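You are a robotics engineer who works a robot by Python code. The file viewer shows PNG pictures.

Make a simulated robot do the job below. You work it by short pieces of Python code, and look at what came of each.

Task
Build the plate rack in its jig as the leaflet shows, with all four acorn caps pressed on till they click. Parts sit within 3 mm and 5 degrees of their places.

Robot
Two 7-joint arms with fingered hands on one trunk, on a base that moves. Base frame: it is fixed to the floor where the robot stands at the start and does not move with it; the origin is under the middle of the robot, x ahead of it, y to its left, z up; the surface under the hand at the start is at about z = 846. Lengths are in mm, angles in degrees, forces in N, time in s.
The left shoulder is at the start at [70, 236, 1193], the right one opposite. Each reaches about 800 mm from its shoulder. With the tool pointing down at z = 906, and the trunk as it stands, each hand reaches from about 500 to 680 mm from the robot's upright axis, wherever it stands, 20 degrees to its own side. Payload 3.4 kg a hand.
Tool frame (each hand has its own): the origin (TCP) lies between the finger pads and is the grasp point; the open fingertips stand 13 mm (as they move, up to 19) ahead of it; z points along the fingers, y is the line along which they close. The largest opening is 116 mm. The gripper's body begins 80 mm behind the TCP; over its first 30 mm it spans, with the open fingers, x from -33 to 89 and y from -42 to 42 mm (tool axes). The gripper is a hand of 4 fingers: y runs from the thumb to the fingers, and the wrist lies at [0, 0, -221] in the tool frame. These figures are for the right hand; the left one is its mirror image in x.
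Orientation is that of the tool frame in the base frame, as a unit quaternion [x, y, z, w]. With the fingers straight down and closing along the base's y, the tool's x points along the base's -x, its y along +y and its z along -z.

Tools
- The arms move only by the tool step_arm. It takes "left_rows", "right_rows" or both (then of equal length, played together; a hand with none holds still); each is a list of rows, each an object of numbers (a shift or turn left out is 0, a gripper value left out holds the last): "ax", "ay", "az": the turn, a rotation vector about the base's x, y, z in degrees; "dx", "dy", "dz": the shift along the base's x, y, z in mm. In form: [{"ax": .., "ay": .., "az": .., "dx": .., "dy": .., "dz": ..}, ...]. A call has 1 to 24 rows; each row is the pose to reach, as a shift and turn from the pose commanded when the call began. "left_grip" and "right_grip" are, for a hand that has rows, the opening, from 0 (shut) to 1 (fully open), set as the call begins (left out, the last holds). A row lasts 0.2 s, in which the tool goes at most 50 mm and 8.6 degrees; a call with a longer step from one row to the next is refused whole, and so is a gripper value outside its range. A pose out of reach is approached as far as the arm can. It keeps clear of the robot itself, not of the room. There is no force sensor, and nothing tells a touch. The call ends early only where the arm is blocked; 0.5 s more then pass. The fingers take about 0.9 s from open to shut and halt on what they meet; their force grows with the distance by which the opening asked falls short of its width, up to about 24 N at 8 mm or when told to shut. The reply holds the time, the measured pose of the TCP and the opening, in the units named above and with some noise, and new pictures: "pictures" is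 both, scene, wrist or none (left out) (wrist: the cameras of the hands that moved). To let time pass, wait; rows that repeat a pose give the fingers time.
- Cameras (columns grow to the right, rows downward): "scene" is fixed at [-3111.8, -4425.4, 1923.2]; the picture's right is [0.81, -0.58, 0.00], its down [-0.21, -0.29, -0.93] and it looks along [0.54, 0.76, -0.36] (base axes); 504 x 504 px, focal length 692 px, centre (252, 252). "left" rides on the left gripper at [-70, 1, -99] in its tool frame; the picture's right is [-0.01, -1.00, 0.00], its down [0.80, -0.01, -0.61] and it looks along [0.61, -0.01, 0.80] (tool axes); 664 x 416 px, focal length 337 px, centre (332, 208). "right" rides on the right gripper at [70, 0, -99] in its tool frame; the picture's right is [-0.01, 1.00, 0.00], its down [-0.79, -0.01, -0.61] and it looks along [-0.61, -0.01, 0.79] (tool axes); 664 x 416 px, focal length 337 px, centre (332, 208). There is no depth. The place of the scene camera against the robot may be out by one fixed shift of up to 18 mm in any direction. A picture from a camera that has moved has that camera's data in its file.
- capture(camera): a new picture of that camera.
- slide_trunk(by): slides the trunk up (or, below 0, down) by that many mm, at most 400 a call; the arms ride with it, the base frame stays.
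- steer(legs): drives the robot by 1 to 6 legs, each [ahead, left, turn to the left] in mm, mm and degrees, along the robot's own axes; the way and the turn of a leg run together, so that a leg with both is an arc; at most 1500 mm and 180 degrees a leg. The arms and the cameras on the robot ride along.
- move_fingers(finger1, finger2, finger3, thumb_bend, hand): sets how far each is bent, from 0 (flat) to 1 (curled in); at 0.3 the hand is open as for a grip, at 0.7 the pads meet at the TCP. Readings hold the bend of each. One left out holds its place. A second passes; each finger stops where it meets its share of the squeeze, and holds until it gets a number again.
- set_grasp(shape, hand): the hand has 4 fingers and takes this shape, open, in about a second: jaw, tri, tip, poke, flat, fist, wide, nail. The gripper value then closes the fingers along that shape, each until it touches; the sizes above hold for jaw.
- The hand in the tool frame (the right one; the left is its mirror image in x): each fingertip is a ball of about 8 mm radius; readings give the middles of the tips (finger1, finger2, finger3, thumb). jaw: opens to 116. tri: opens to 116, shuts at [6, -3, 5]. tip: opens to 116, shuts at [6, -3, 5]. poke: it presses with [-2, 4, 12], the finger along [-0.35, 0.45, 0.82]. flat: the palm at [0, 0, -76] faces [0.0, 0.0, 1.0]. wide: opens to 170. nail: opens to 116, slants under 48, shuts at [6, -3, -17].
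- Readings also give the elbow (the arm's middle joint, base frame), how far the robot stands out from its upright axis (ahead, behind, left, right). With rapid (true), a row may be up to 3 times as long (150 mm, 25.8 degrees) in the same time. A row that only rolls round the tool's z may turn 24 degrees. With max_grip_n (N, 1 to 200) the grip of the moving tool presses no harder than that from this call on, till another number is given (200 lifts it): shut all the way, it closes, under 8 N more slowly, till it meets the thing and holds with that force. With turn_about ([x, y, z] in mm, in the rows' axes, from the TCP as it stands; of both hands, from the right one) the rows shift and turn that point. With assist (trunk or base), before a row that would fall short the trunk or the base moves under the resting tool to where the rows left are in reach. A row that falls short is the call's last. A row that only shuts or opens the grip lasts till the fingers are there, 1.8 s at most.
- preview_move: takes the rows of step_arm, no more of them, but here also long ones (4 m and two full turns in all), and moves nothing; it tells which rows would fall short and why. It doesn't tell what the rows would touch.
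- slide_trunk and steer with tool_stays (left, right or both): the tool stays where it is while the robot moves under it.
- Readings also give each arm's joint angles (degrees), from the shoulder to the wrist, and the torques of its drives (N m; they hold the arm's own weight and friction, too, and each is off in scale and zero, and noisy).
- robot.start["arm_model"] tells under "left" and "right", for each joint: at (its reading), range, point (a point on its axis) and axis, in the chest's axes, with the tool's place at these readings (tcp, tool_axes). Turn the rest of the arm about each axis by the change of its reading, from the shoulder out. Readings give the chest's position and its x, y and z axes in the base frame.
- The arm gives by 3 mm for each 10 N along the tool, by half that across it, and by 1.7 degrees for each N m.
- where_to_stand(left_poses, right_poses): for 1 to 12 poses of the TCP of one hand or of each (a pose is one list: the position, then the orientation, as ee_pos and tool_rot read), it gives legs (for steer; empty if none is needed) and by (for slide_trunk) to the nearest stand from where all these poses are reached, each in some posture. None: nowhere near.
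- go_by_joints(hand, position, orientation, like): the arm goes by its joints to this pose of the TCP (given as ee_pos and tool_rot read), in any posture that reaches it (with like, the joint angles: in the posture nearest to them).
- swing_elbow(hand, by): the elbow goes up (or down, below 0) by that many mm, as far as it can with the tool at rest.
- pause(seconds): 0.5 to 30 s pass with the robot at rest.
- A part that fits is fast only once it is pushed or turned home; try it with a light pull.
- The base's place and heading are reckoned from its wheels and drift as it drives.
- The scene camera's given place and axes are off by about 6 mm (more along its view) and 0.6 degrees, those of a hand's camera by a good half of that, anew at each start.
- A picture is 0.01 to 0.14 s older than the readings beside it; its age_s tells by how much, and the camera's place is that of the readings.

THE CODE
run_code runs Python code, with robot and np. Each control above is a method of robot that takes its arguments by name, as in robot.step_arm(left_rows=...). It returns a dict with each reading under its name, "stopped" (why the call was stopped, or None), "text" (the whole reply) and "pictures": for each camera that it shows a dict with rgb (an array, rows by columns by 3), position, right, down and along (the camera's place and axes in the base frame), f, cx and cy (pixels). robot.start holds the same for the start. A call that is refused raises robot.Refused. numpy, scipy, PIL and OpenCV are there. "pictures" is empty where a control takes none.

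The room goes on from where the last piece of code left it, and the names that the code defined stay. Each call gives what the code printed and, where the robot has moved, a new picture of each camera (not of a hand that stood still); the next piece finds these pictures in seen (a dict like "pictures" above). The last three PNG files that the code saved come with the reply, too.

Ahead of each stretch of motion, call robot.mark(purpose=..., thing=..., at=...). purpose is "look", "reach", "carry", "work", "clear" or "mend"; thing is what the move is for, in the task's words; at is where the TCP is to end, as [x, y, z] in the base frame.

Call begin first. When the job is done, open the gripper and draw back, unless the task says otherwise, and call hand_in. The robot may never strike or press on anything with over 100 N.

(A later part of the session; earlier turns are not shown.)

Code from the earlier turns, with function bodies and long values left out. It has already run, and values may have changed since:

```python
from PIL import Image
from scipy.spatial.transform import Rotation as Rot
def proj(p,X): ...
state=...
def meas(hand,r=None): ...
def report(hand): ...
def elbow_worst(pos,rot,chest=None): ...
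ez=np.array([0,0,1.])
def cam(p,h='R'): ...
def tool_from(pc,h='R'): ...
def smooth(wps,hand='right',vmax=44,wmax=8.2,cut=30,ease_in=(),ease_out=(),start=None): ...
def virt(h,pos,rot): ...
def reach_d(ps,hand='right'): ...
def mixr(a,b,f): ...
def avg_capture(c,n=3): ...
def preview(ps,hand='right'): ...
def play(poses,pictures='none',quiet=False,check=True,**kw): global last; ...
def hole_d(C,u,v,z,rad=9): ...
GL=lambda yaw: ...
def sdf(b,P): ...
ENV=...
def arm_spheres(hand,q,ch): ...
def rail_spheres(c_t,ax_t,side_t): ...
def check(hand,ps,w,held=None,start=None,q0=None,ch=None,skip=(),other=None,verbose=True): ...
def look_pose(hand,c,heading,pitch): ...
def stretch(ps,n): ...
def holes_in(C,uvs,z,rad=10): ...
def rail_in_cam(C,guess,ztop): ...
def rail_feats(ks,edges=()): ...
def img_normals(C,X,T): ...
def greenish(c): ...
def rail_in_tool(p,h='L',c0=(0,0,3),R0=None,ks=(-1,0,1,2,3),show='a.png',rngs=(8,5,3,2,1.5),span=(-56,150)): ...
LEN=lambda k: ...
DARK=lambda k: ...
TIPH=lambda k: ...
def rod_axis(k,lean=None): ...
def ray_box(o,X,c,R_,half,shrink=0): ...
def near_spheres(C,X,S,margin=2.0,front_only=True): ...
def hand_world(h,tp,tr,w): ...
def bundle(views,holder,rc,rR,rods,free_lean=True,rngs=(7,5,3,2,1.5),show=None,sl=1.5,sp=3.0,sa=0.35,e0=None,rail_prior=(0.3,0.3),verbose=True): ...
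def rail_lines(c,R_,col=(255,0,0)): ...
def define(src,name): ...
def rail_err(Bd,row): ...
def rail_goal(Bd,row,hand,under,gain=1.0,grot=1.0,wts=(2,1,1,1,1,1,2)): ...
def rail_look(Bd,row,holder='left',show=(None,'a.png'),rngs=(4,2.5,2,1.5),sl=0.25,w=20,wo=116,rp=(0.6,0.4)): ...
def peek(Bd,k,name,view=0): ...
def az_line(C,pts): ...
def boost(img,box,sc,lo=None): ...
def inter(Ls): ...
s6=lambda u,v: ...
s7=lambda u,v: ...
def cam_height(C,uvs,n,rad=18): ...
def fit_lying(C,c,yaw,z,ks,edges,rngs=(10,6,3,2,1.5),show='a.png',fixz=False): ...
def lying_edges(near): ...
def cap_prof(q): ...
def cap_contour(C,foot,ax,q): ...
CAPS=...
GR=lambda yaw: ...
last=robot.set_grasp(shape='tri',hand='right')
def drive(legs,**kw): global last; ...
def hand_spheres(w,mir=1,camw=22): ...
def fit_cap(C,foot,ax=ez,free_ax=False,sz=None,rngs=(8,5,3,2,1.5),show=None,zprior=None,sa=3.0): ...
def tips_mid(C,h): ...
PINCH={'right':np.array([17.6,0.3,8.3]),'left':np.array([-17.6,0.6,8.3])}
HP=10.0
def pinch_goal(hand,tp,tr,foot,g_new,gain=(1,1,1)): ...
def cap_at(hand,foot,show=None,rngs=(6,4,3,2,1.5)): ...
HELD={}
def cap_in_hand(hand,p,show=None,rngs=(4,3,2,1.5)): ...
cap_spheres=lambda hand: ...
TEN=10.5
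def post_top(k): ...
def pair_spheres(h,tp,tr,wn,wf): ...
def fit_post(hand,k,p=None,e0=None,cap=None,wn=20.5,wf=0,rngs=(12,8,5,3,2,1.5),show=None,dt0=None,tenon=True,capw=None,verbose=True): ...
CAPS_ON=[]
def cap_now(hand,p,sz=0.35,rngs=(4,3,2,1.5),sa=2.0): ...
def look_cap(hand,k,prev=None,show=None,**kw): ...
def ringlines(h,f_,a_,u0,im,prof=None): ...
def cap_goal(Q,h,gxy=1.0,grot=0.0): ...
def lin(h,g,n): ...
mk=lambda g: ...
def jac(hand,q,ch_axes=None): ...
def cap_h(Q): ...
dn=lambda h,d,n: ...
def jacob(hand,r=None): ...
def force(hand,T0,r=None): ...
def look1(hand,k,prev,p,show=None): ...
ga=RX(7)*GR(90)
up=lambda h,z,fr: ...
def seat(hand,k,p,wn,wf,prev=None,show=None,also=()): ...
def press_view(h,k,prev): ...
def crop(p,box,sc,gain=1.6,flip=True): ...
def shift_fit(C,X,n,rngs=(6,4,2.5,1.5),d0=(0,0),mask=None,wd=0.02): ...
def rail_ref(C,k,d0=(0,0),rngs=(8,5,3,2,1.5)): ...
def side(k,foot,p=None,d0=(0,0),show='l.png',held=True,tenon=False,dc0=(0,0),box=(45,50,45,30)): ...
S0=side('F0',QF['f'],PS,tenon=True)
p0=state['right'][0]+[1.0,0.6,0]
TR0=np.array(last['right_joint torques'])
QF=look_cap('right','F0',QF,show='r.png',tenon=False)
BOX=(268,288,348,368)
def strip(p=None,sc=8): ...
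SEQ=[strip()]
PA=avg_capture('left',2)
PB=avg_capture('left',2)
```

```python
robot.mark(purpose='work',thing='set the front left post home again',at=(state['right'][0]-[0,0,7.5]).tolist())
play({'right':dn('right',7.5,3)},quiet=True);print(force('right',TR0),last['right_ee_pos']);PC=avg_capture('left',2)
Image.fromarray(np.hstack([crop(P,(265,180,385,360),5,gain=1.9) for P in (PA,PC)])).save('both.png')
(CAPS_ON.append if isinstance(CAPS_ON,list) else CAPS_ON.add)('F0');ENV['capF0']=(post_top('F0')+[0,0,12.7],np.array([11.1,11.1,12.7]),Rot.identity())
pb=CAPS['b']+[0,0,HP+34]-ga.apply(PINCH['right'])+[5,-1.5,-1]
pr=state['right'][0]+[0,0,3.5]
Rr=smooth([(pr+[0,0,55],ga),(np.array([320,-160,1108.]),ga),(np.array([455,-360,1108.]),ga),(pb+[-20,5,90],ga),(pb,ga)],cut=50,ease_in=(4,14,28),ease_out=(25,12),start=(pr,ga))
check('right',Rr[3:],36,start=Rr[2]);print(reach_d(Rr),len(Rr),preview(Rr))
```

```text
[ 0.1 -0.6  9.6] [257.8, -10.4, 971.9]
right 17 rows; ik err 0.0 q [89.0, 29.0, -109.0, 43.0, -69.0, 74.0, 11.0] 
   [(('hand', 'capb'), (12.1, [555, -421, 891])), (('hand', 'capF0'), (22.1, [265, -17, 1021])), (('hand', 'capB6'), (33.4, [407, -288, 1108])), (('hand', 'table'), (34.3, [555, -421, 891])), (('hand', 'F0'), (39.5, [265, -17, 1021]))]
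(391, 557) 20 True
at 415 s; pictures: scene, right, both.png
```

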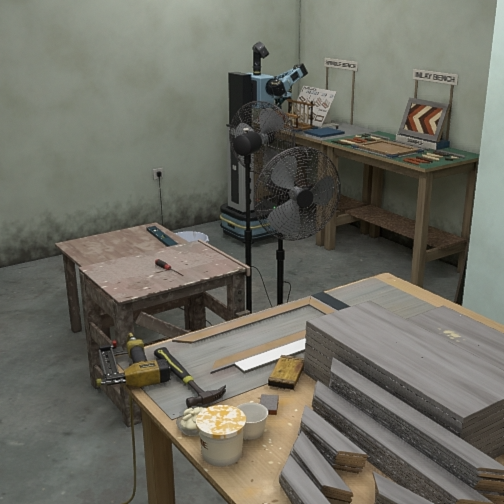

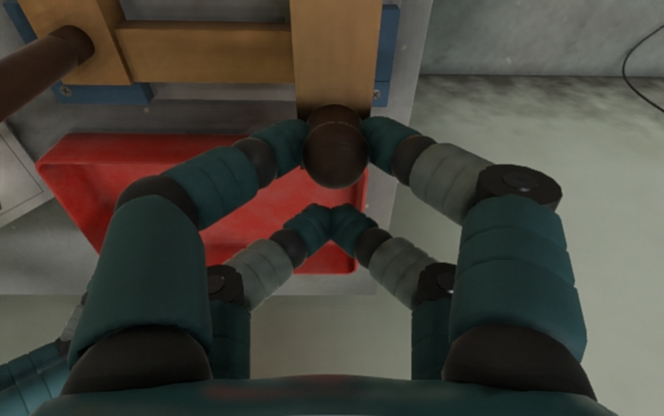

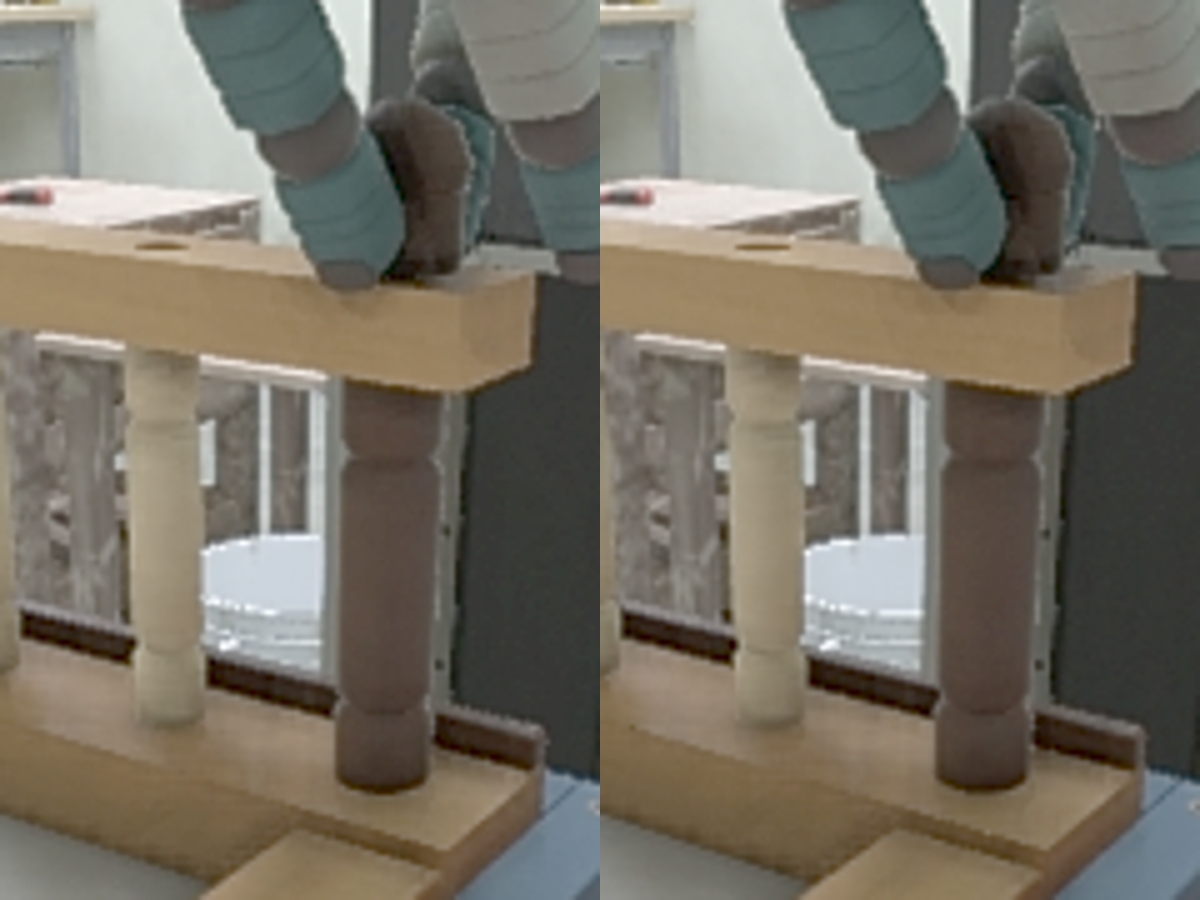

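```python
robot.mark(purpose='clear',thing='front left acorn cap',at=(pr+[0,0,50]).tolist())
play({'right':[(pr,ga),(pr,ga)]},right_grip=36/116,quiet=True)
robot.mark(purpose='reach',thing='last acorn cap',at=pb.tolist())
play({'right':Rr},pictures='wrist',max_grip_n=6)
PF=avg_capture('left',6);SF=side('F0',post_top('F0'),PF,d0=S0['d'],held=False,show='l.png')
pA=avg_capture('right',4);C=cam(pA,'R');tp,tr=tool_from(C,'R')
f_,a_=fit_cap(C,CAPS['b'],rngs=(14,10,6,3,2,1.5),zprior=lambda f:[(f[2]-838.7)/1.0],show='r.png');print(f_,tp,tp-state['right'][0]);CAPS['b']=f_
g=pinch_goal('right',tp,tr,f_,ga);print(g[0],g[0]-state['right'][0])
```

```text
right pos [ 549.4 -421.   889.9] err [-5.5 -0.2 -1.5] roterr [-0.11, 0.24, 0.01] w 36.9 J [88.8, 31.2, -107.4, 48.5, -71.6, 74.1, 14.2] stop None
cap foot - post (lateral, up) [-0.9  2. ] lateral is [-0.5  0.9  0. ]
[ 547.9 -434.9  838.4] [ 549.2 -422.5  889.3] [-5.7 -1.7 -2.1]
[ 553.9 -416.7  861. ] [ -1.    4.1 -30.4]
at 421 s; pictures: scene, right, l.png, r.png
```

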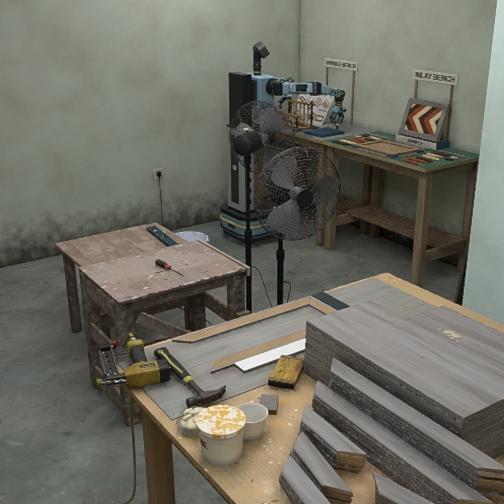

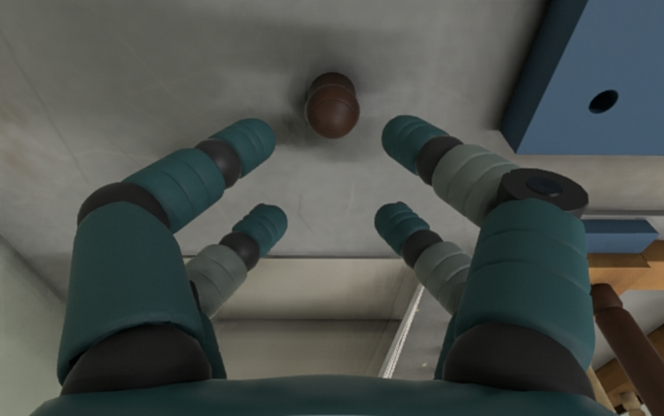

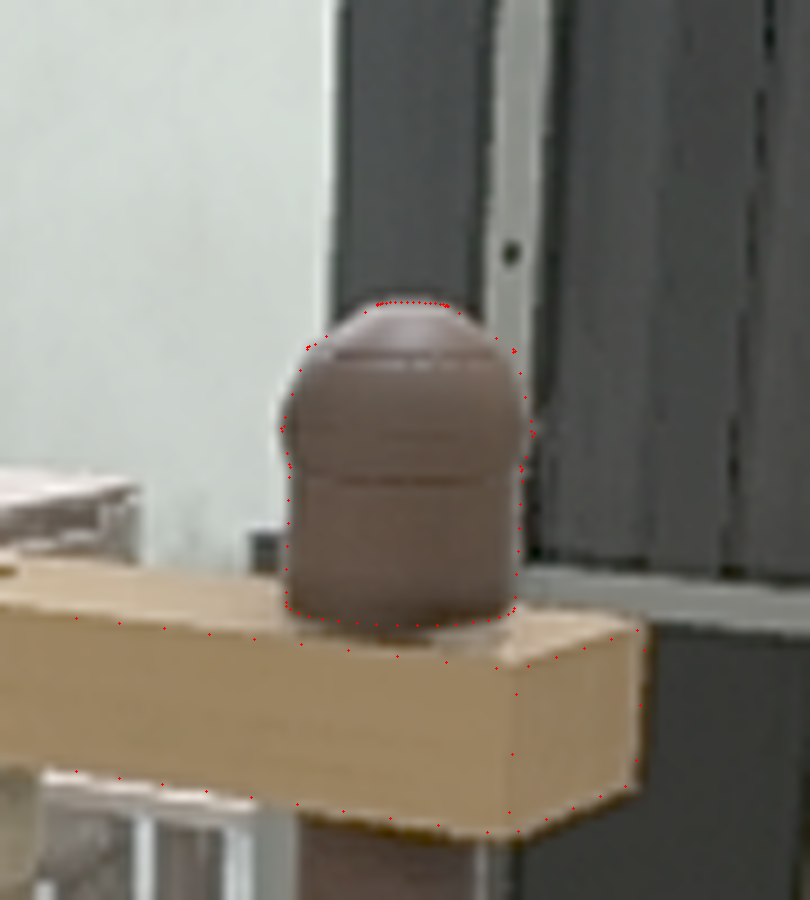

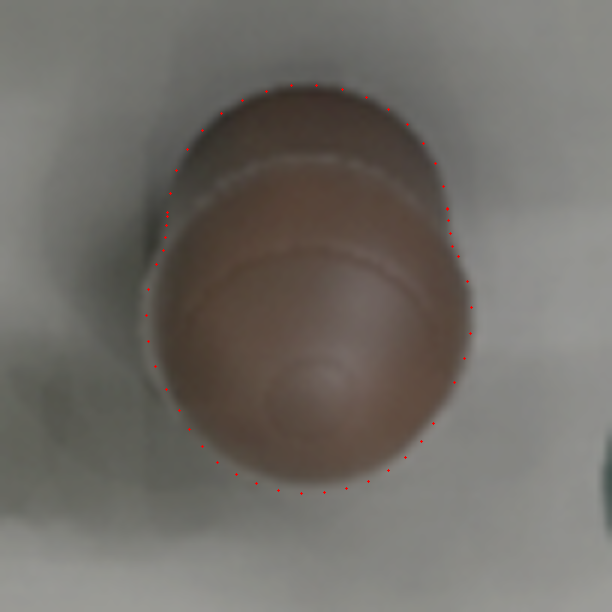

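```python
g=(g[0]+[0,-0.3,0.3],g[1]);robot.mark(purpose='reach',thing='last acorn cap',at=g[0].tolist())
p0=state['right'][0];d=g[0]-p0
play({'right':[(p0+d*[a,a,b],ga) for a,b in ((0.7,0.35),(1,0.75),(1,0.94),(1,1))]})
tp,tr,f_,d=cap_at('right',CAPS['b'],'r.png')
```

```text
right pos [ 549.7 -417.4  861.8] err [-4.2 -0.4  0.5] roterr [-0.11, 0.24, 0.01] w 36.9 J [85.6, 29.5, -107.4, 46.4, -71.9, 71.5, 13.6] stop None
right foot [ 548.7 -434.2  838.5] off the pinch (tool) [1.21, -0.48, 2.28]
at 423 s; pictures: scene, right, r.png
```

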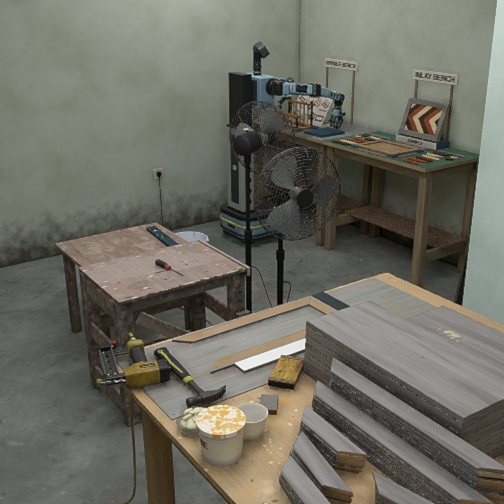

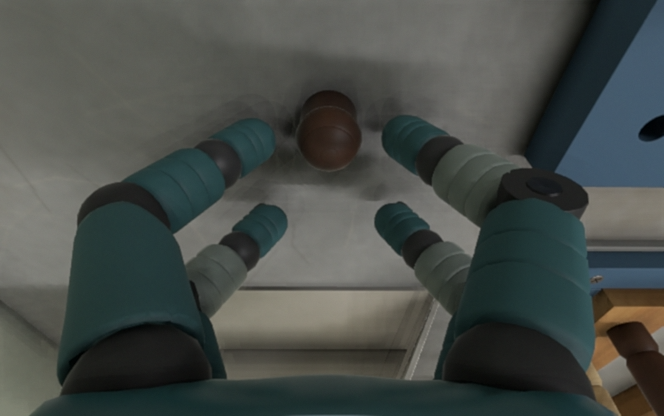

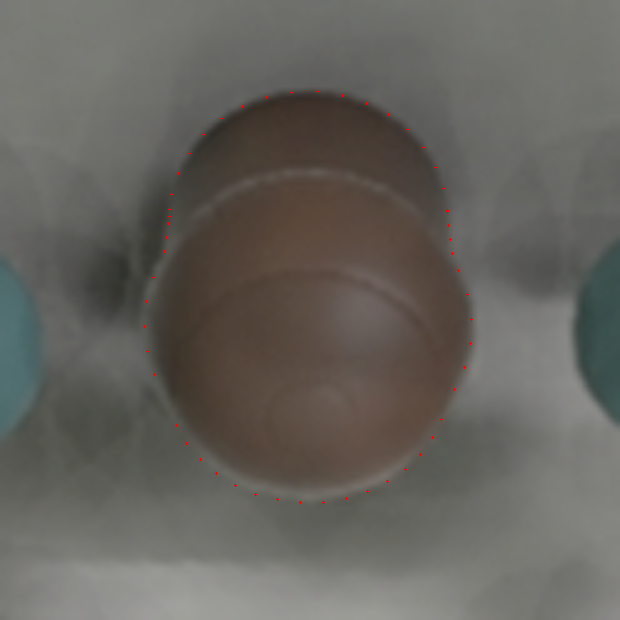

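```python
g=pinch_goal('right',tp,tr,f_,ga,gain=(0.3,0.9,0.9));robot.mark(purpose='reach',thing='last acorn cap',at=g[0].tolist())
play({'right':[g]})
tp,tr,f_,d=cap_at('right',f_,'r.png')
```

```text
right pos [ 549.9 -418.4  858.9] err [-4.2 -0.5 -0.2] roterr [-0.11, 0.24, 0.01] w 36.9 J [85.3, 29.4, -107.4, 46.0, -71.9, 71.3, 13.3] stop None
right foot [ 548.6 -436.1  838.8] off the pinch (tool) [0.17, -0.9, 0.19]
at 423 s; pictures: scene, r.png
```

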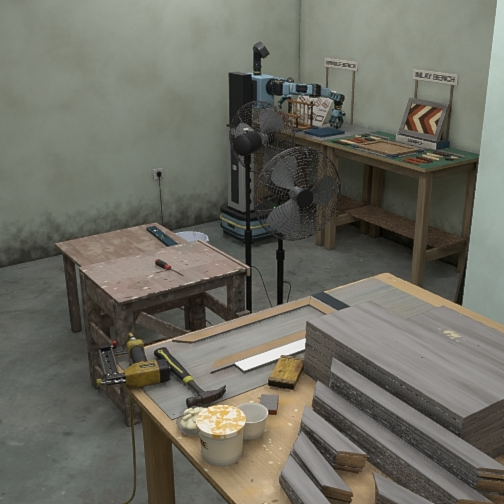

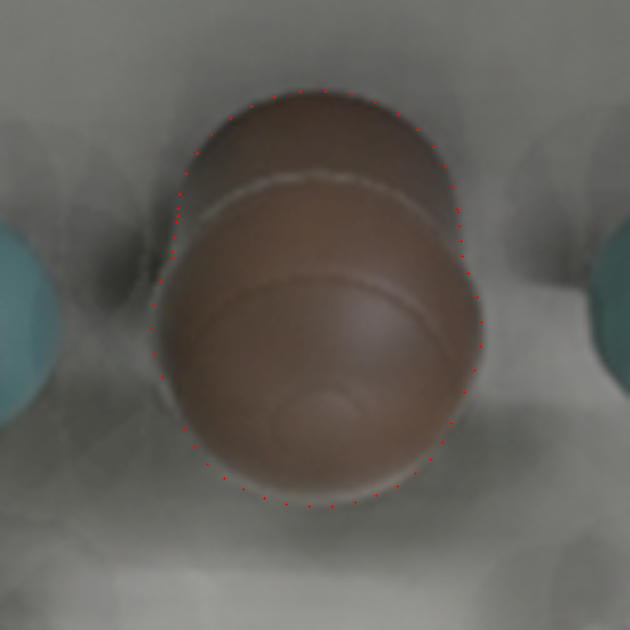

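```python
p0=state['right'][0]+[0.6,0,0];robot.mark(purpose='reach',thing='last acorn cap',at=p0.tolist())
play({'right':[(p0,ga)]*5},right_grip=0,max_grip_n=6)
ax=tr.inv().apply(ez);HELD['right']={'f':PINCH['right']+[d[0],0.3,d[2]]-HP*ax,'a':ax}
p=avg_capture('right',2);f1,a1=cap_now('right',p);print(HELD['right'],f1,np.degrees(a1-ax),last['right_fingertips'])
Image.fromarray(crop(p,(252,80,412,240),5,flip=False)).save('r.png');HELD['right']['f']=f1;ENV.pop('capb',None)
pr=state['right'][0];hov=post_top('F6')+[0,0,TEN+21]-ga.apply(HELD['right']['f'])+[5,1,-1]
Rr=smooth([(pr+[-3,0,45],ga),(np.array([480,-412,990.]),ga),(np.array([340,-395,1035.]),ga),(hov+[6,-8,28],ga),(hov,ga)],cut=50,ease_in=(8,18,30),ease_out=(22,12,6))
check('right',Rr[1:],20,start=Rr[0],held=cap_spheres('right'));print(reach_d(Rr),len(Rr),preview(Rr),preview([Rr[-3],(hov-[0,0,50],ga)]))
pv3,gv3=look_pose('left',[480,85,1175],-120,38);print(pv3,elbow_worst(pv3,gv3))
L=smooth([(state['left'][0]+[22,8,125],mixr(state['left'][1],gv3,0.5)),(pv3,gv3)],hand='left',vmax=30,wmax=6,ease_in=(8,18),ease_out=(14,6))
check('left',L,70);print([elbow_worst(*x)[0].round()[1] for x in L],reach_d(L,'left'),preview(L,'left'))
Cv=virt('L',pv3,gv3);print([ (k,proj(Cv,post_top(k)).round()) for k in ('F0','B0','F6','B6')])
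```

```text
right pos [ 550.  -418.4  859.1] err [-4.7 -0.5  0. ] roterr [-0.11, 0.24, 0.01] w 10.1 J [85.3, 29.3, -107.3, 45.8, -71.9, 71.4, 13.1] stop None
{'f': array([19.1,  0.6, 18.4]), 'a': array([-0.1,  0. , -1. ])} [19.1  1.2 18.4] [ 0.6  2.1 -0. ] [[18.4, 18.8, 5.4], [-18.7, 5.4, 5.5], [-18.6, -6.8, 5.6], [18.7, -14.8, 5.0]]
right 14 rows; ik err 0.0 q [113.0, 63.0, -105.0, 141.0, -78.0, 79.0, 76.0] 
   [(('held', 'table'), (10.9, [554, -418, 873])), (('hand', 'table'), (15.9, [554, -418, 873])), (('held', 'F6'), (16.7, [252, -296, 1005])), (('hand', 'capB6'), (18.0, [308, -359, 1034])), (('hand', 'railB'), (23.1, [331, -380, 1033]))]
(250, 557) 15 True True
[ 434.     6.2 1097. ] (array([ 232.8,  243. , 1250.6]), np.float64(467.6061381627257))
left 10 rows; ik err 0.0 q [102.0, 40.0, -86.0, 84.0, -68.0, 99.0, 18.0] 
   [(('hand', 'B0'), (22.4, [418, 46, 951])), (('hand', 'railB'), (26.2, [428, 50, 1009])), (('arm', 'wallL'), (31.8, [430, 51, 1022])), (('hand', 'capB0'), (35.2, [430, 51, 1022])), (('hand', 'leaflet'), (45.6, [418, 46, 951]))]
[np.float64(244.0), np.float64(247.0), np.float64(250.0), np.float64(251.0), np.float64(251.0), np.float64(250.0), np.float64(249.0), np.float64(246.0), np.float64(244.0), np.float64(243.0)] (468, 494) True
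[('F0', array([171., 159.])), ('B0', array([299., 166.])), ('F6', array([326., 285.])), ('B6', array([429., 319.]))]
at 425 s; pictures: scene, right, r.png
```

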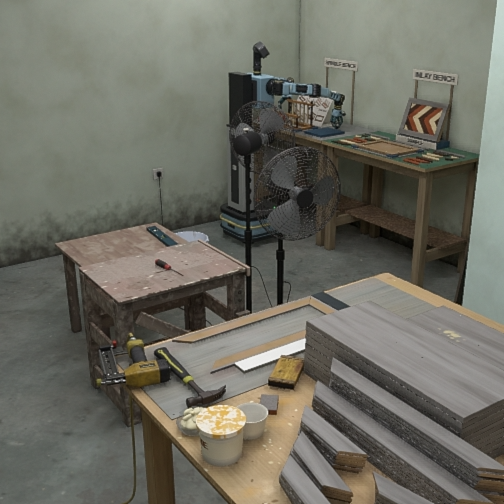

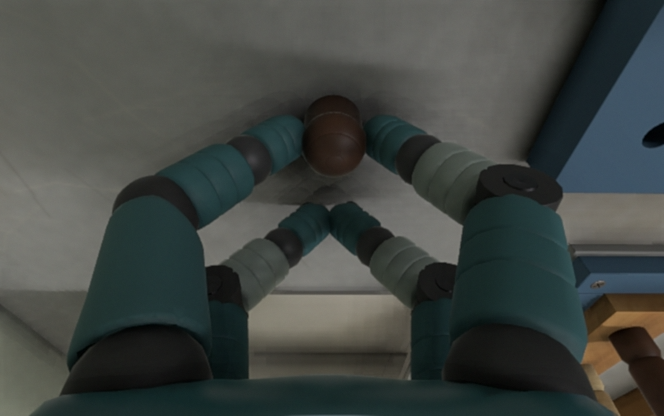

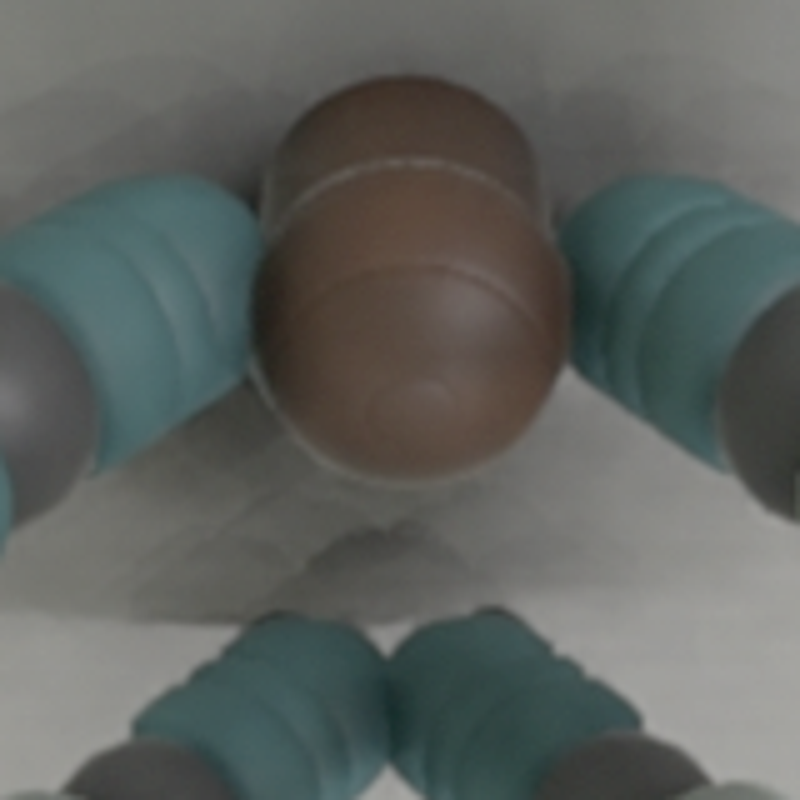

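```python
DT=90;up90=np.array([0,0,DT])
Rr=smooth([(pr+[-3,0,45],ga),(np.array([490,-410,1010.]),ga),(np.array([390,-372,1100.]),ga),(hov+up90,ga)],cut=50,ease_in=(8,18,30),ease_out=(24,10))
check('right',Rr[1:],20,start=Rr[0],held=cap_spheres('right'));print(reach_d(Rr),len(Rr))
pv3,gv3=look_pose('left',[480,85,1180],-122,38)
L=smooth([(state['left'][0]+[22,8,125],mixr(state['left'][1],gv3,0.4)),(pv3+up90,gv3)],hand='left',vmax=30,wmax=6,ease_in=(8,18),ease_out=(14,6))
assert check('left',L,70)>15;print([elbow_worst(*x)[0].round()[1] for x in L],reach_d(L,'left'),len(L))
n=max(len(L),len(Rr));robot.mark(purpose='carry',thing='last acorn cap to the front right post',at=hov.tolist())
play({'right':stretch(Rr,n),'left':stretch(L,n)},pictures='wrist')
print(last['chest position'],last['left_elbow'])
```

```text
right 13 rows; ik err 0.0 q [124.0, 61.0, -97.0, 135.0, -60.0, 88.0, 74.0] 
   [(('held', 'table'), (10.9, [554, -418, 873])), (('hand', 'table'), (15.9, [554, -418, 873])), (('hand', 'capB6'), (27.1, [411, -380, 1080])), (('hand', 'railB'), (35.2, [431, -388, 1063])), (('hand', 'B6'), (43.8, [416, -382, 1076]))]
(277, 557) 14
left 12 rows; ik err 0.0 q [111.0, 34.0, -83.0, 73.0, -63.0, 110.0, 16.0] 
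   [(('hand', 'B0'), (22.3, [418, 46, 951])), (('hand', 'railB'), (24.6, [428, 50, 1009])), (('hand', 'capB0'), (33.3, [430, 51, 1022])), (('arm', 'wallL'), (35.2, [430, 51, 1022])), (('hand', 'leaflet'), (45.3, [418, 46, 951]))]
[np.float64(244.0), np.float64(246.0), np.float64(247.0), np.float64(248.0), np.float64(247.0), np.float64(245.0), np.float64(243.0), np.float64(239.0), np.float64(233.0), np.float64(226.0), np.float64(221.0), np.float64(219.0)] (493, 499) 12
right pos [ 249.4 -297.1 1097.6] err [-2.8 -1.1  2.1] roterr [-0.11, 0.24, 0.01] w 10.2 J [128.3, 60.0, -100.8, 134.9, -58.8, 86.2, 73.8] stop None
left pos [ 426.6    8.4 1197.9] err [-4.7  0.6  5.9] roterr [0.03, 0.3, -0.31] w 68.7 J [113.8, 35.2, -85.8, 73.5, -60.3, 109.2, 15.3] stop None
[-57.7, -148.1, 1192.9] [230.5, 219.0, 1290.2]
at 429 s; pictures: scene, right, left
```

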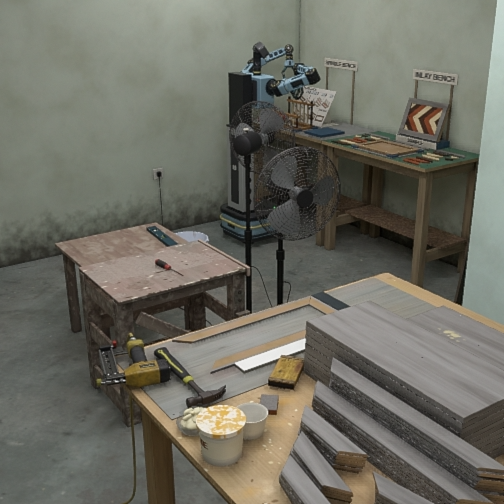

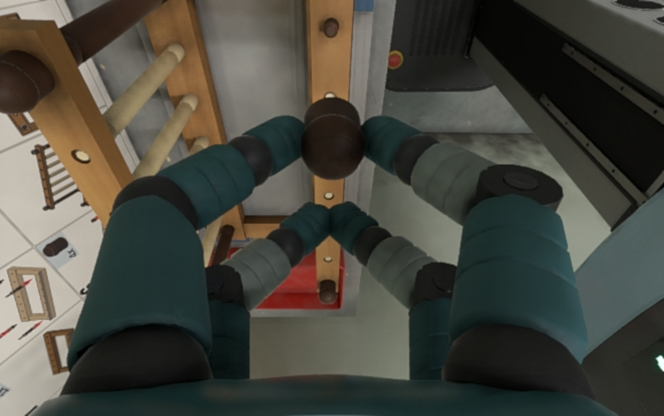

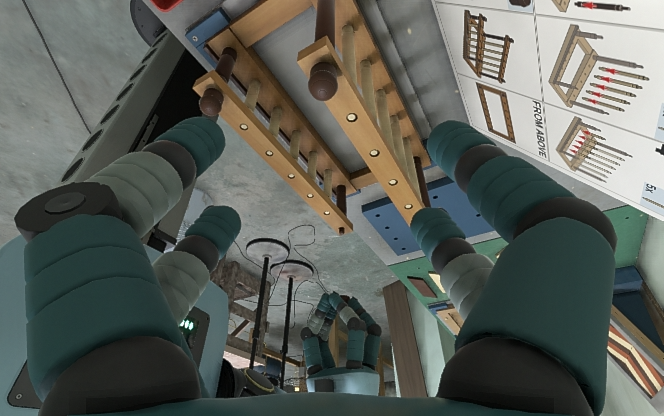

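```python
ch2=np.array(last['chest position'])-up90
print(check('right',[(state['right'][0]-up90,ga)],20,held=cap_spheres('right'),ch=ch2),check('left',[(state['left'][0]-up90,gv3)],70,ch=ch2))
robot.mark(purpose='carry',thing='last acorn cap to the front right post',at=hov.tolist())
last=robot.slide_trunk(by=-DT)
for h in state: state[h]=(state[h][0]-up90,state[h][1]);report(h)
print(last['chest position'],last['stopped'])
QF=look_cap('right','F6',show='r.png')
```

```text
right 1 rows; ik err 0.0 q [128.0, 60.0, -101.0, 134.0, -60.0, 86.0, 73.0] 
   [(('held', 'F6'), (16.7, [252, -296, 1005])), (('hand', 'F6'), (23.5, [252, -296, 1005])), (('held', 'railF'), (27.4, [252, -296, 1005])), (('hand', 'railF'), (32.4, [252, -296, 1005])), (('hand', 'F5'), (40.5, [252, -296, 1005]))]
left 1 rows; ik err 0.0 q [113.0, 34.0, -86.0, 72.0, -61.0, 108.0, 15.0] 
   [(('hand', 'capB0'), (44.4, [431, 8, 1102])), (('hand', 'B0'), (64.4, [431, 8, 1102])), (('hand', 'railB'), (64.6, [431, 8, 1102])), (('arm', 'wallL'), (65.2, [431, 8, 1102])), (('hand', 'B1'), (95.7, [431, 8, 1102]))]
16.7 44.4
left pos [ 427.3    9.2 1108.5] err [-4.   1.4  6.5] roterr [0.03, 0.3, -0.31] w 68.7 J [113.8, 35.3, -85.8, 73.5, -60.3, 109.2, 15.2] stop None
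right pos [ 249.9 -297.2 1007.1] err [-2.3 -1.2  1.6] roterr [-0.11, 0.24, 0.01] w 9.9 J [128.2, 60.0, -100.6, 135.0, -58.8, 86.2, 74.0] stop None
[-58.7, -148.0, 1103.4] None
right e [1.21, -0.68, -2.74, 0.2, -0.03, 0.13] tenon off [0.02, 0.01] holes 3 tenon pts 12 tcp err [-5.5 -1.9  1. ]
   cap foot - post [-0.17, -0.15, 31.49] tilt [0.0, -0.1] in tool [-0.61, -0.4, 0.0] [-0.1, -0.0, 0.0]
at 431 s; pictures: scene, right, left, r.png
```

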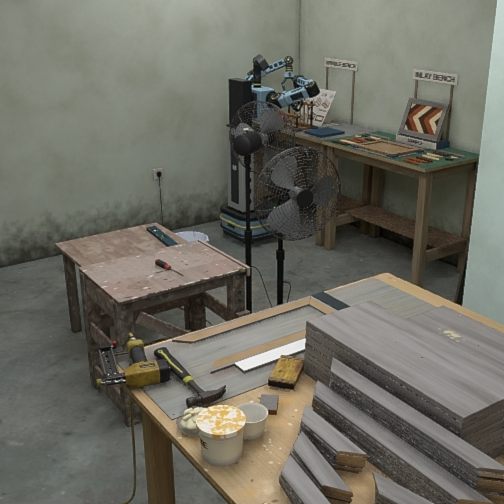

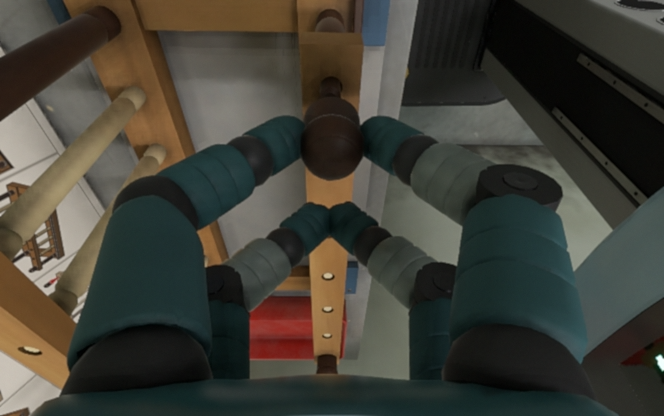

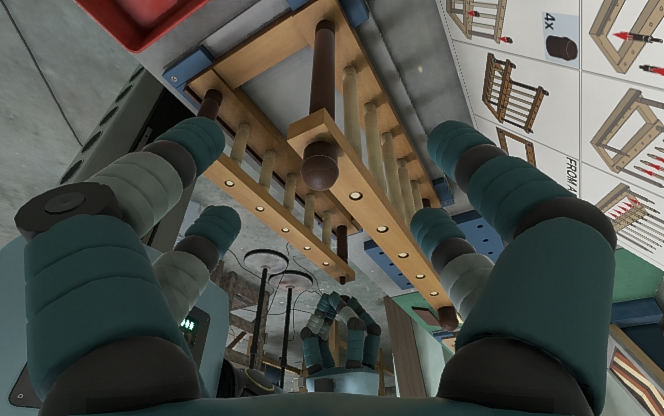

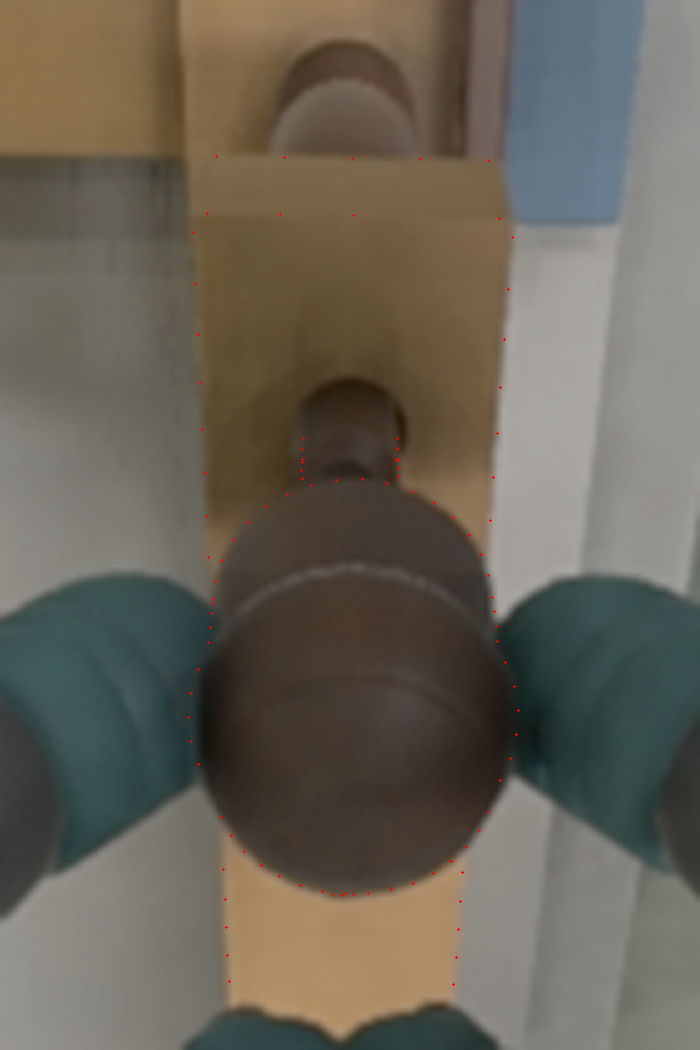

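```python
g=cap_goal(QF,12.3,1.0);g=(g[0]+[0.4,0,0],g[1]);p0=state['right'][0];robot.mark(purpose='carry',thing='last acorn cap onto the front right post',at=g[0].tolist())
play({'right':[(p0+(g[0]-p0)*t,ga) for t in (0.4,0.8,1)]})
QF=look_cap('right','F6',QF,show='r.png',tenon=False);TR0=np.array(last['right_joint torques'])
```

```text
right pos [ 249.5 -294.4  987.9] err [-3.3  1.5  1.6] roterr [-0.11, 0.24, 0.01] w 9.9 J [125.9, 60.3, -102.3, 136.7, -62.3, 84.0, 74.5] stop None
right e [0.12, -1.71, -1.58, 0.18, 0.01, 0.21] tenon off [0.0, 0.0] holes 5 tenon pts 0 tcp err [-5.7 -1.1  0.5]
   cap foot - post [0.41, 0.6, 11.73] tilt [-1.0, -0.6] in tool [-0.49, -0.66, 0.0] [0.4, 1.2, -0.0]
at 432 s; pictures: scene, right, r.png
```

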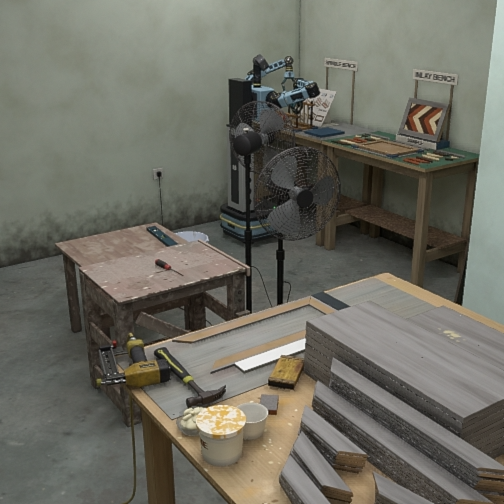

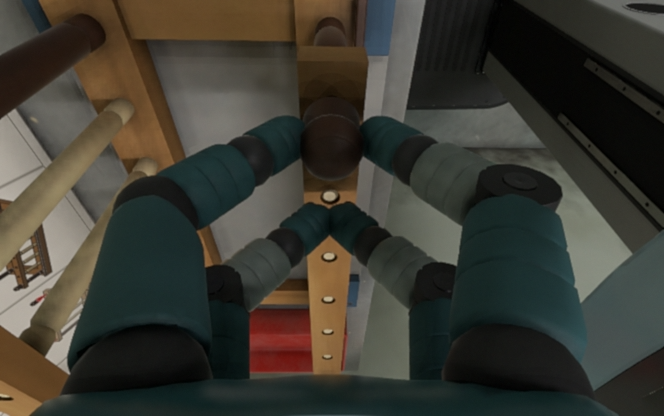

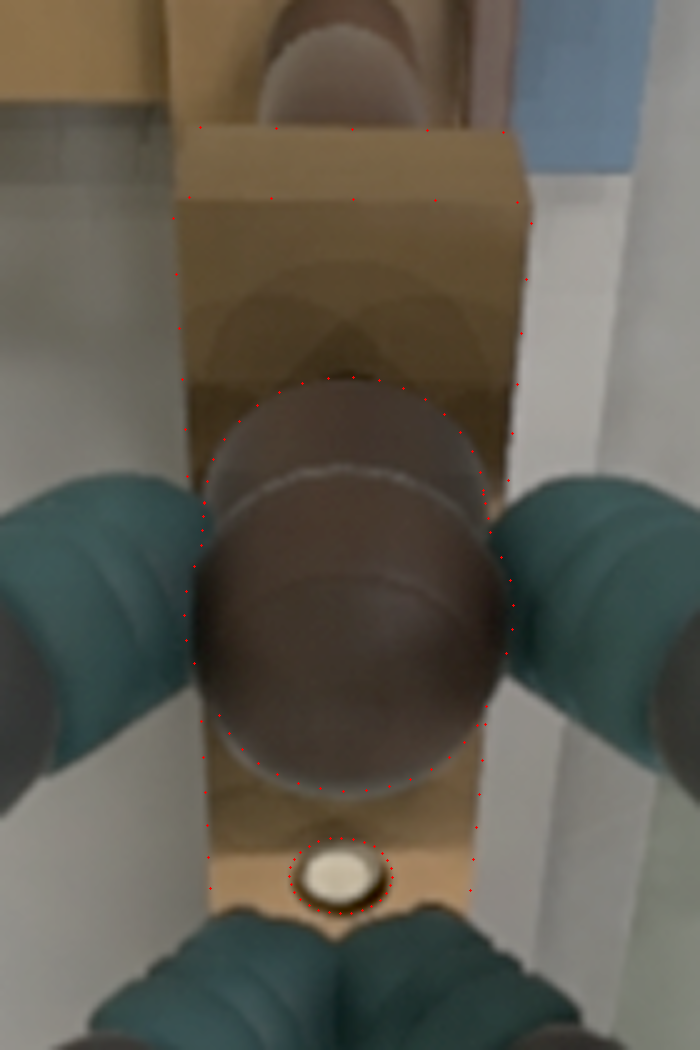

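```python
p0=state['right'][0]+[-0.1,-0.35,0];robot.mark(purpose='carry',thing='last acorn cap onto the front right post',at=(p0-[0,0,5.5]).tolist())
play({'right':[(p0-[0,0,z],ga) for z in (1,3.2,5.5)]})
QF=look_cap('right','F6',QF,show='r.png',tenon=False);print(force('right',TR0),cap_h(QF))
P0=avg_capture('left',2);B6X=(305,235,385,315);Image.fromarray(crop(P0,B6X,8,gain=1.9)).save('l.png')
```

```text
right pos [ 248.3 -296.8  983. ] err [-4.4 -0.6  2.2] roterr [-0.11, 0.24, 0.01] w 9.8 J [125.3, 60.7, -102.7, 137.3, -63.2, 83.5, 74.6] stop None
right e [-0.3, -0.95, -0.75, 0.07, -0.0, 0.2] tenon off [0.0, 0.0] holes 4 tenon pts 0 tcp err [-5.8 -2.   1.6]
   cap foot - post [0.03, -0.62, 7.48] tilt [0.1, -0.6] in tool [-0.53, -0.44, 0.0] [0.5, -0.1, -0.1]
[ 0.1 -0.2  0.3] 6.34238786129913
at 433 s; pictures: scene, right, r.png, l.png
```

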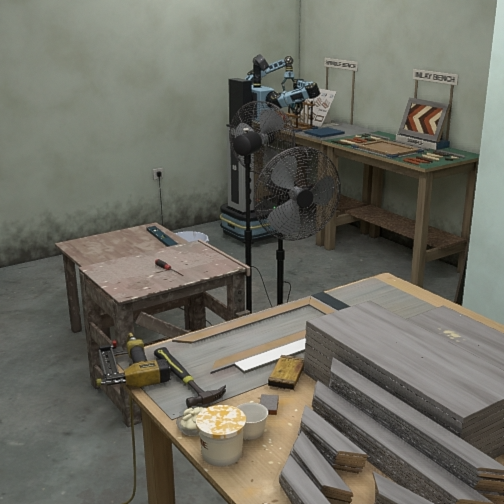

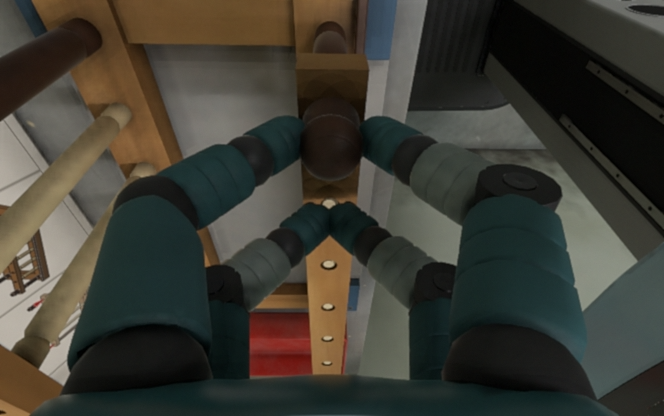

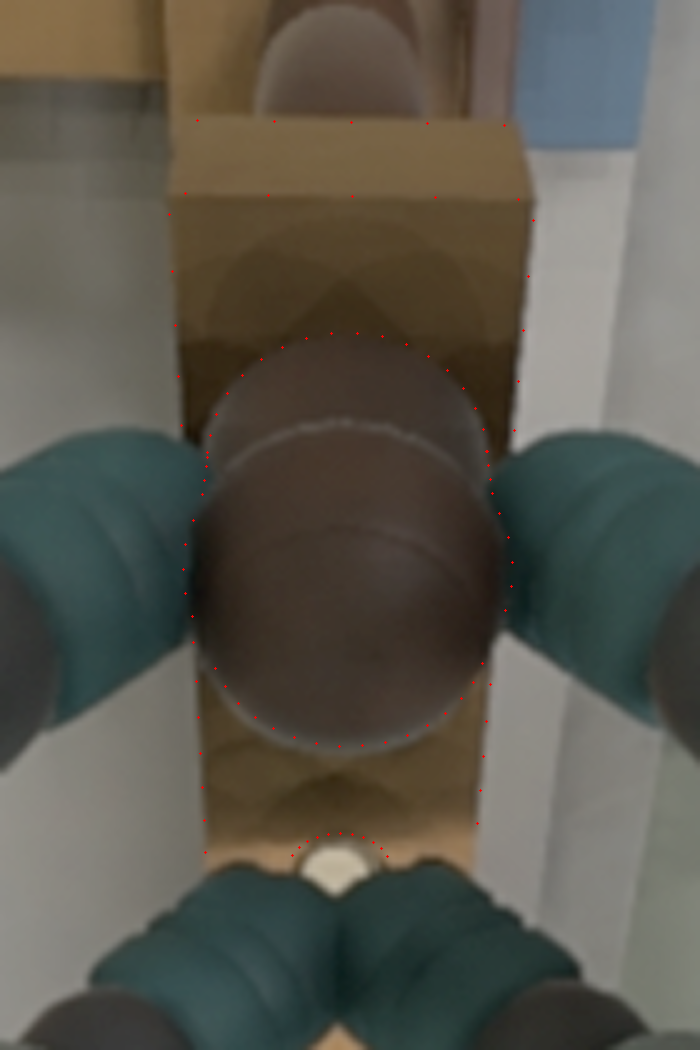

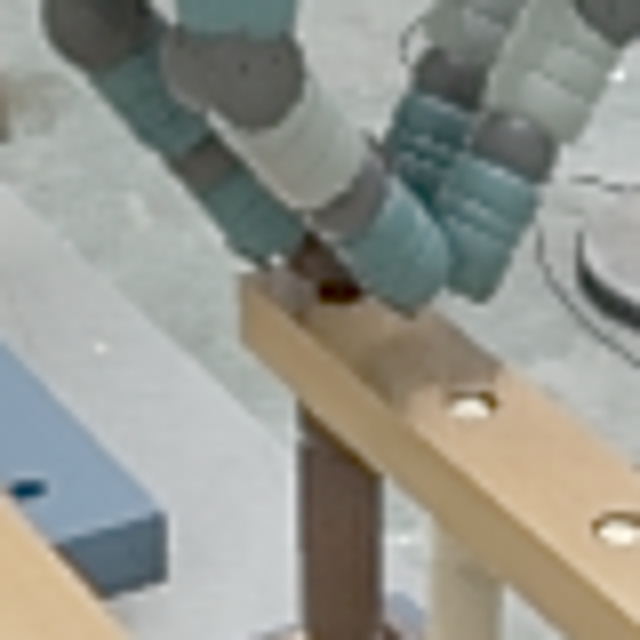

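```python
p0=state['right'][0];robot.mark(purpose='work',thing='press the front right acorn cap till it clicks',at=(p0-[0,0,16.5]).tolist())
play({'right':[(p0-[0,0,z],ga) for z in (1,3.5,6,8.5,11,13,15,16.5)]},quiet=True,max_grip_n=200,right_grip=0,pictures='wrist')
print(force('right',TR0),last['right_ee_pos']);RA=last['pictures']['right'];PA=avg_capture('left',1);QA=look1('right','F6',QF,RA,'r.png')
robot.mark(purpose='work',thing='light pull on the front right acorn cap',at=(state['right'][0]+[0,0,10]).tolist())
play({'right':dn('right',-10.0,4)},quiet=True,pictures='wrist');print(force('right',TR0),last['right_ee_pos']);RB=last['pictures']['right'];PB=avg_capture('left',2);QB=look1('right','F6',QF,RB,'l.png')
Image.fromarray(np.hstack([crop(P,B6X,8,gain=1.9) for P in (PA,PB)]+[crop(P,(300,245,360,373),5,flip=False) for P in (RA,RB)])).save('both.png')
```

```text
[ 0.2 -0.2 12.4] [249.1, -295.7, 968.6]
right e [0.23, 0.2, -2.1, 0.24, -0.0, 0.19] tenon off [0.0, 0.0] holes 3 tenon pts 0 tcp err [-5.5 -0.2  4.7]
   cap foot - post [-0.21, 3.06, -5.24] tilt [-0.3, 0.5] in tool [-2.6, 0.18, -0.41] h -0.41
[ 1.1  1.1 -3.9] [249.1, -296.9, 978.6]
right e [0.32, -1.54, -6.07, 0.17, -0.01, 0.2] tenon off [0.0, 0.0] holes 1 tenon pts 0 tcp err [-5.6 -2.  -2.6]
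   cap foot - post [0.31, 1.16, -2.57] tilt [0.1, 1.0] in tool [-2.36, -0.49, -0.56] h -0.57
at 437 s; pictures: scene, right, r.png, l.png, both.png
```

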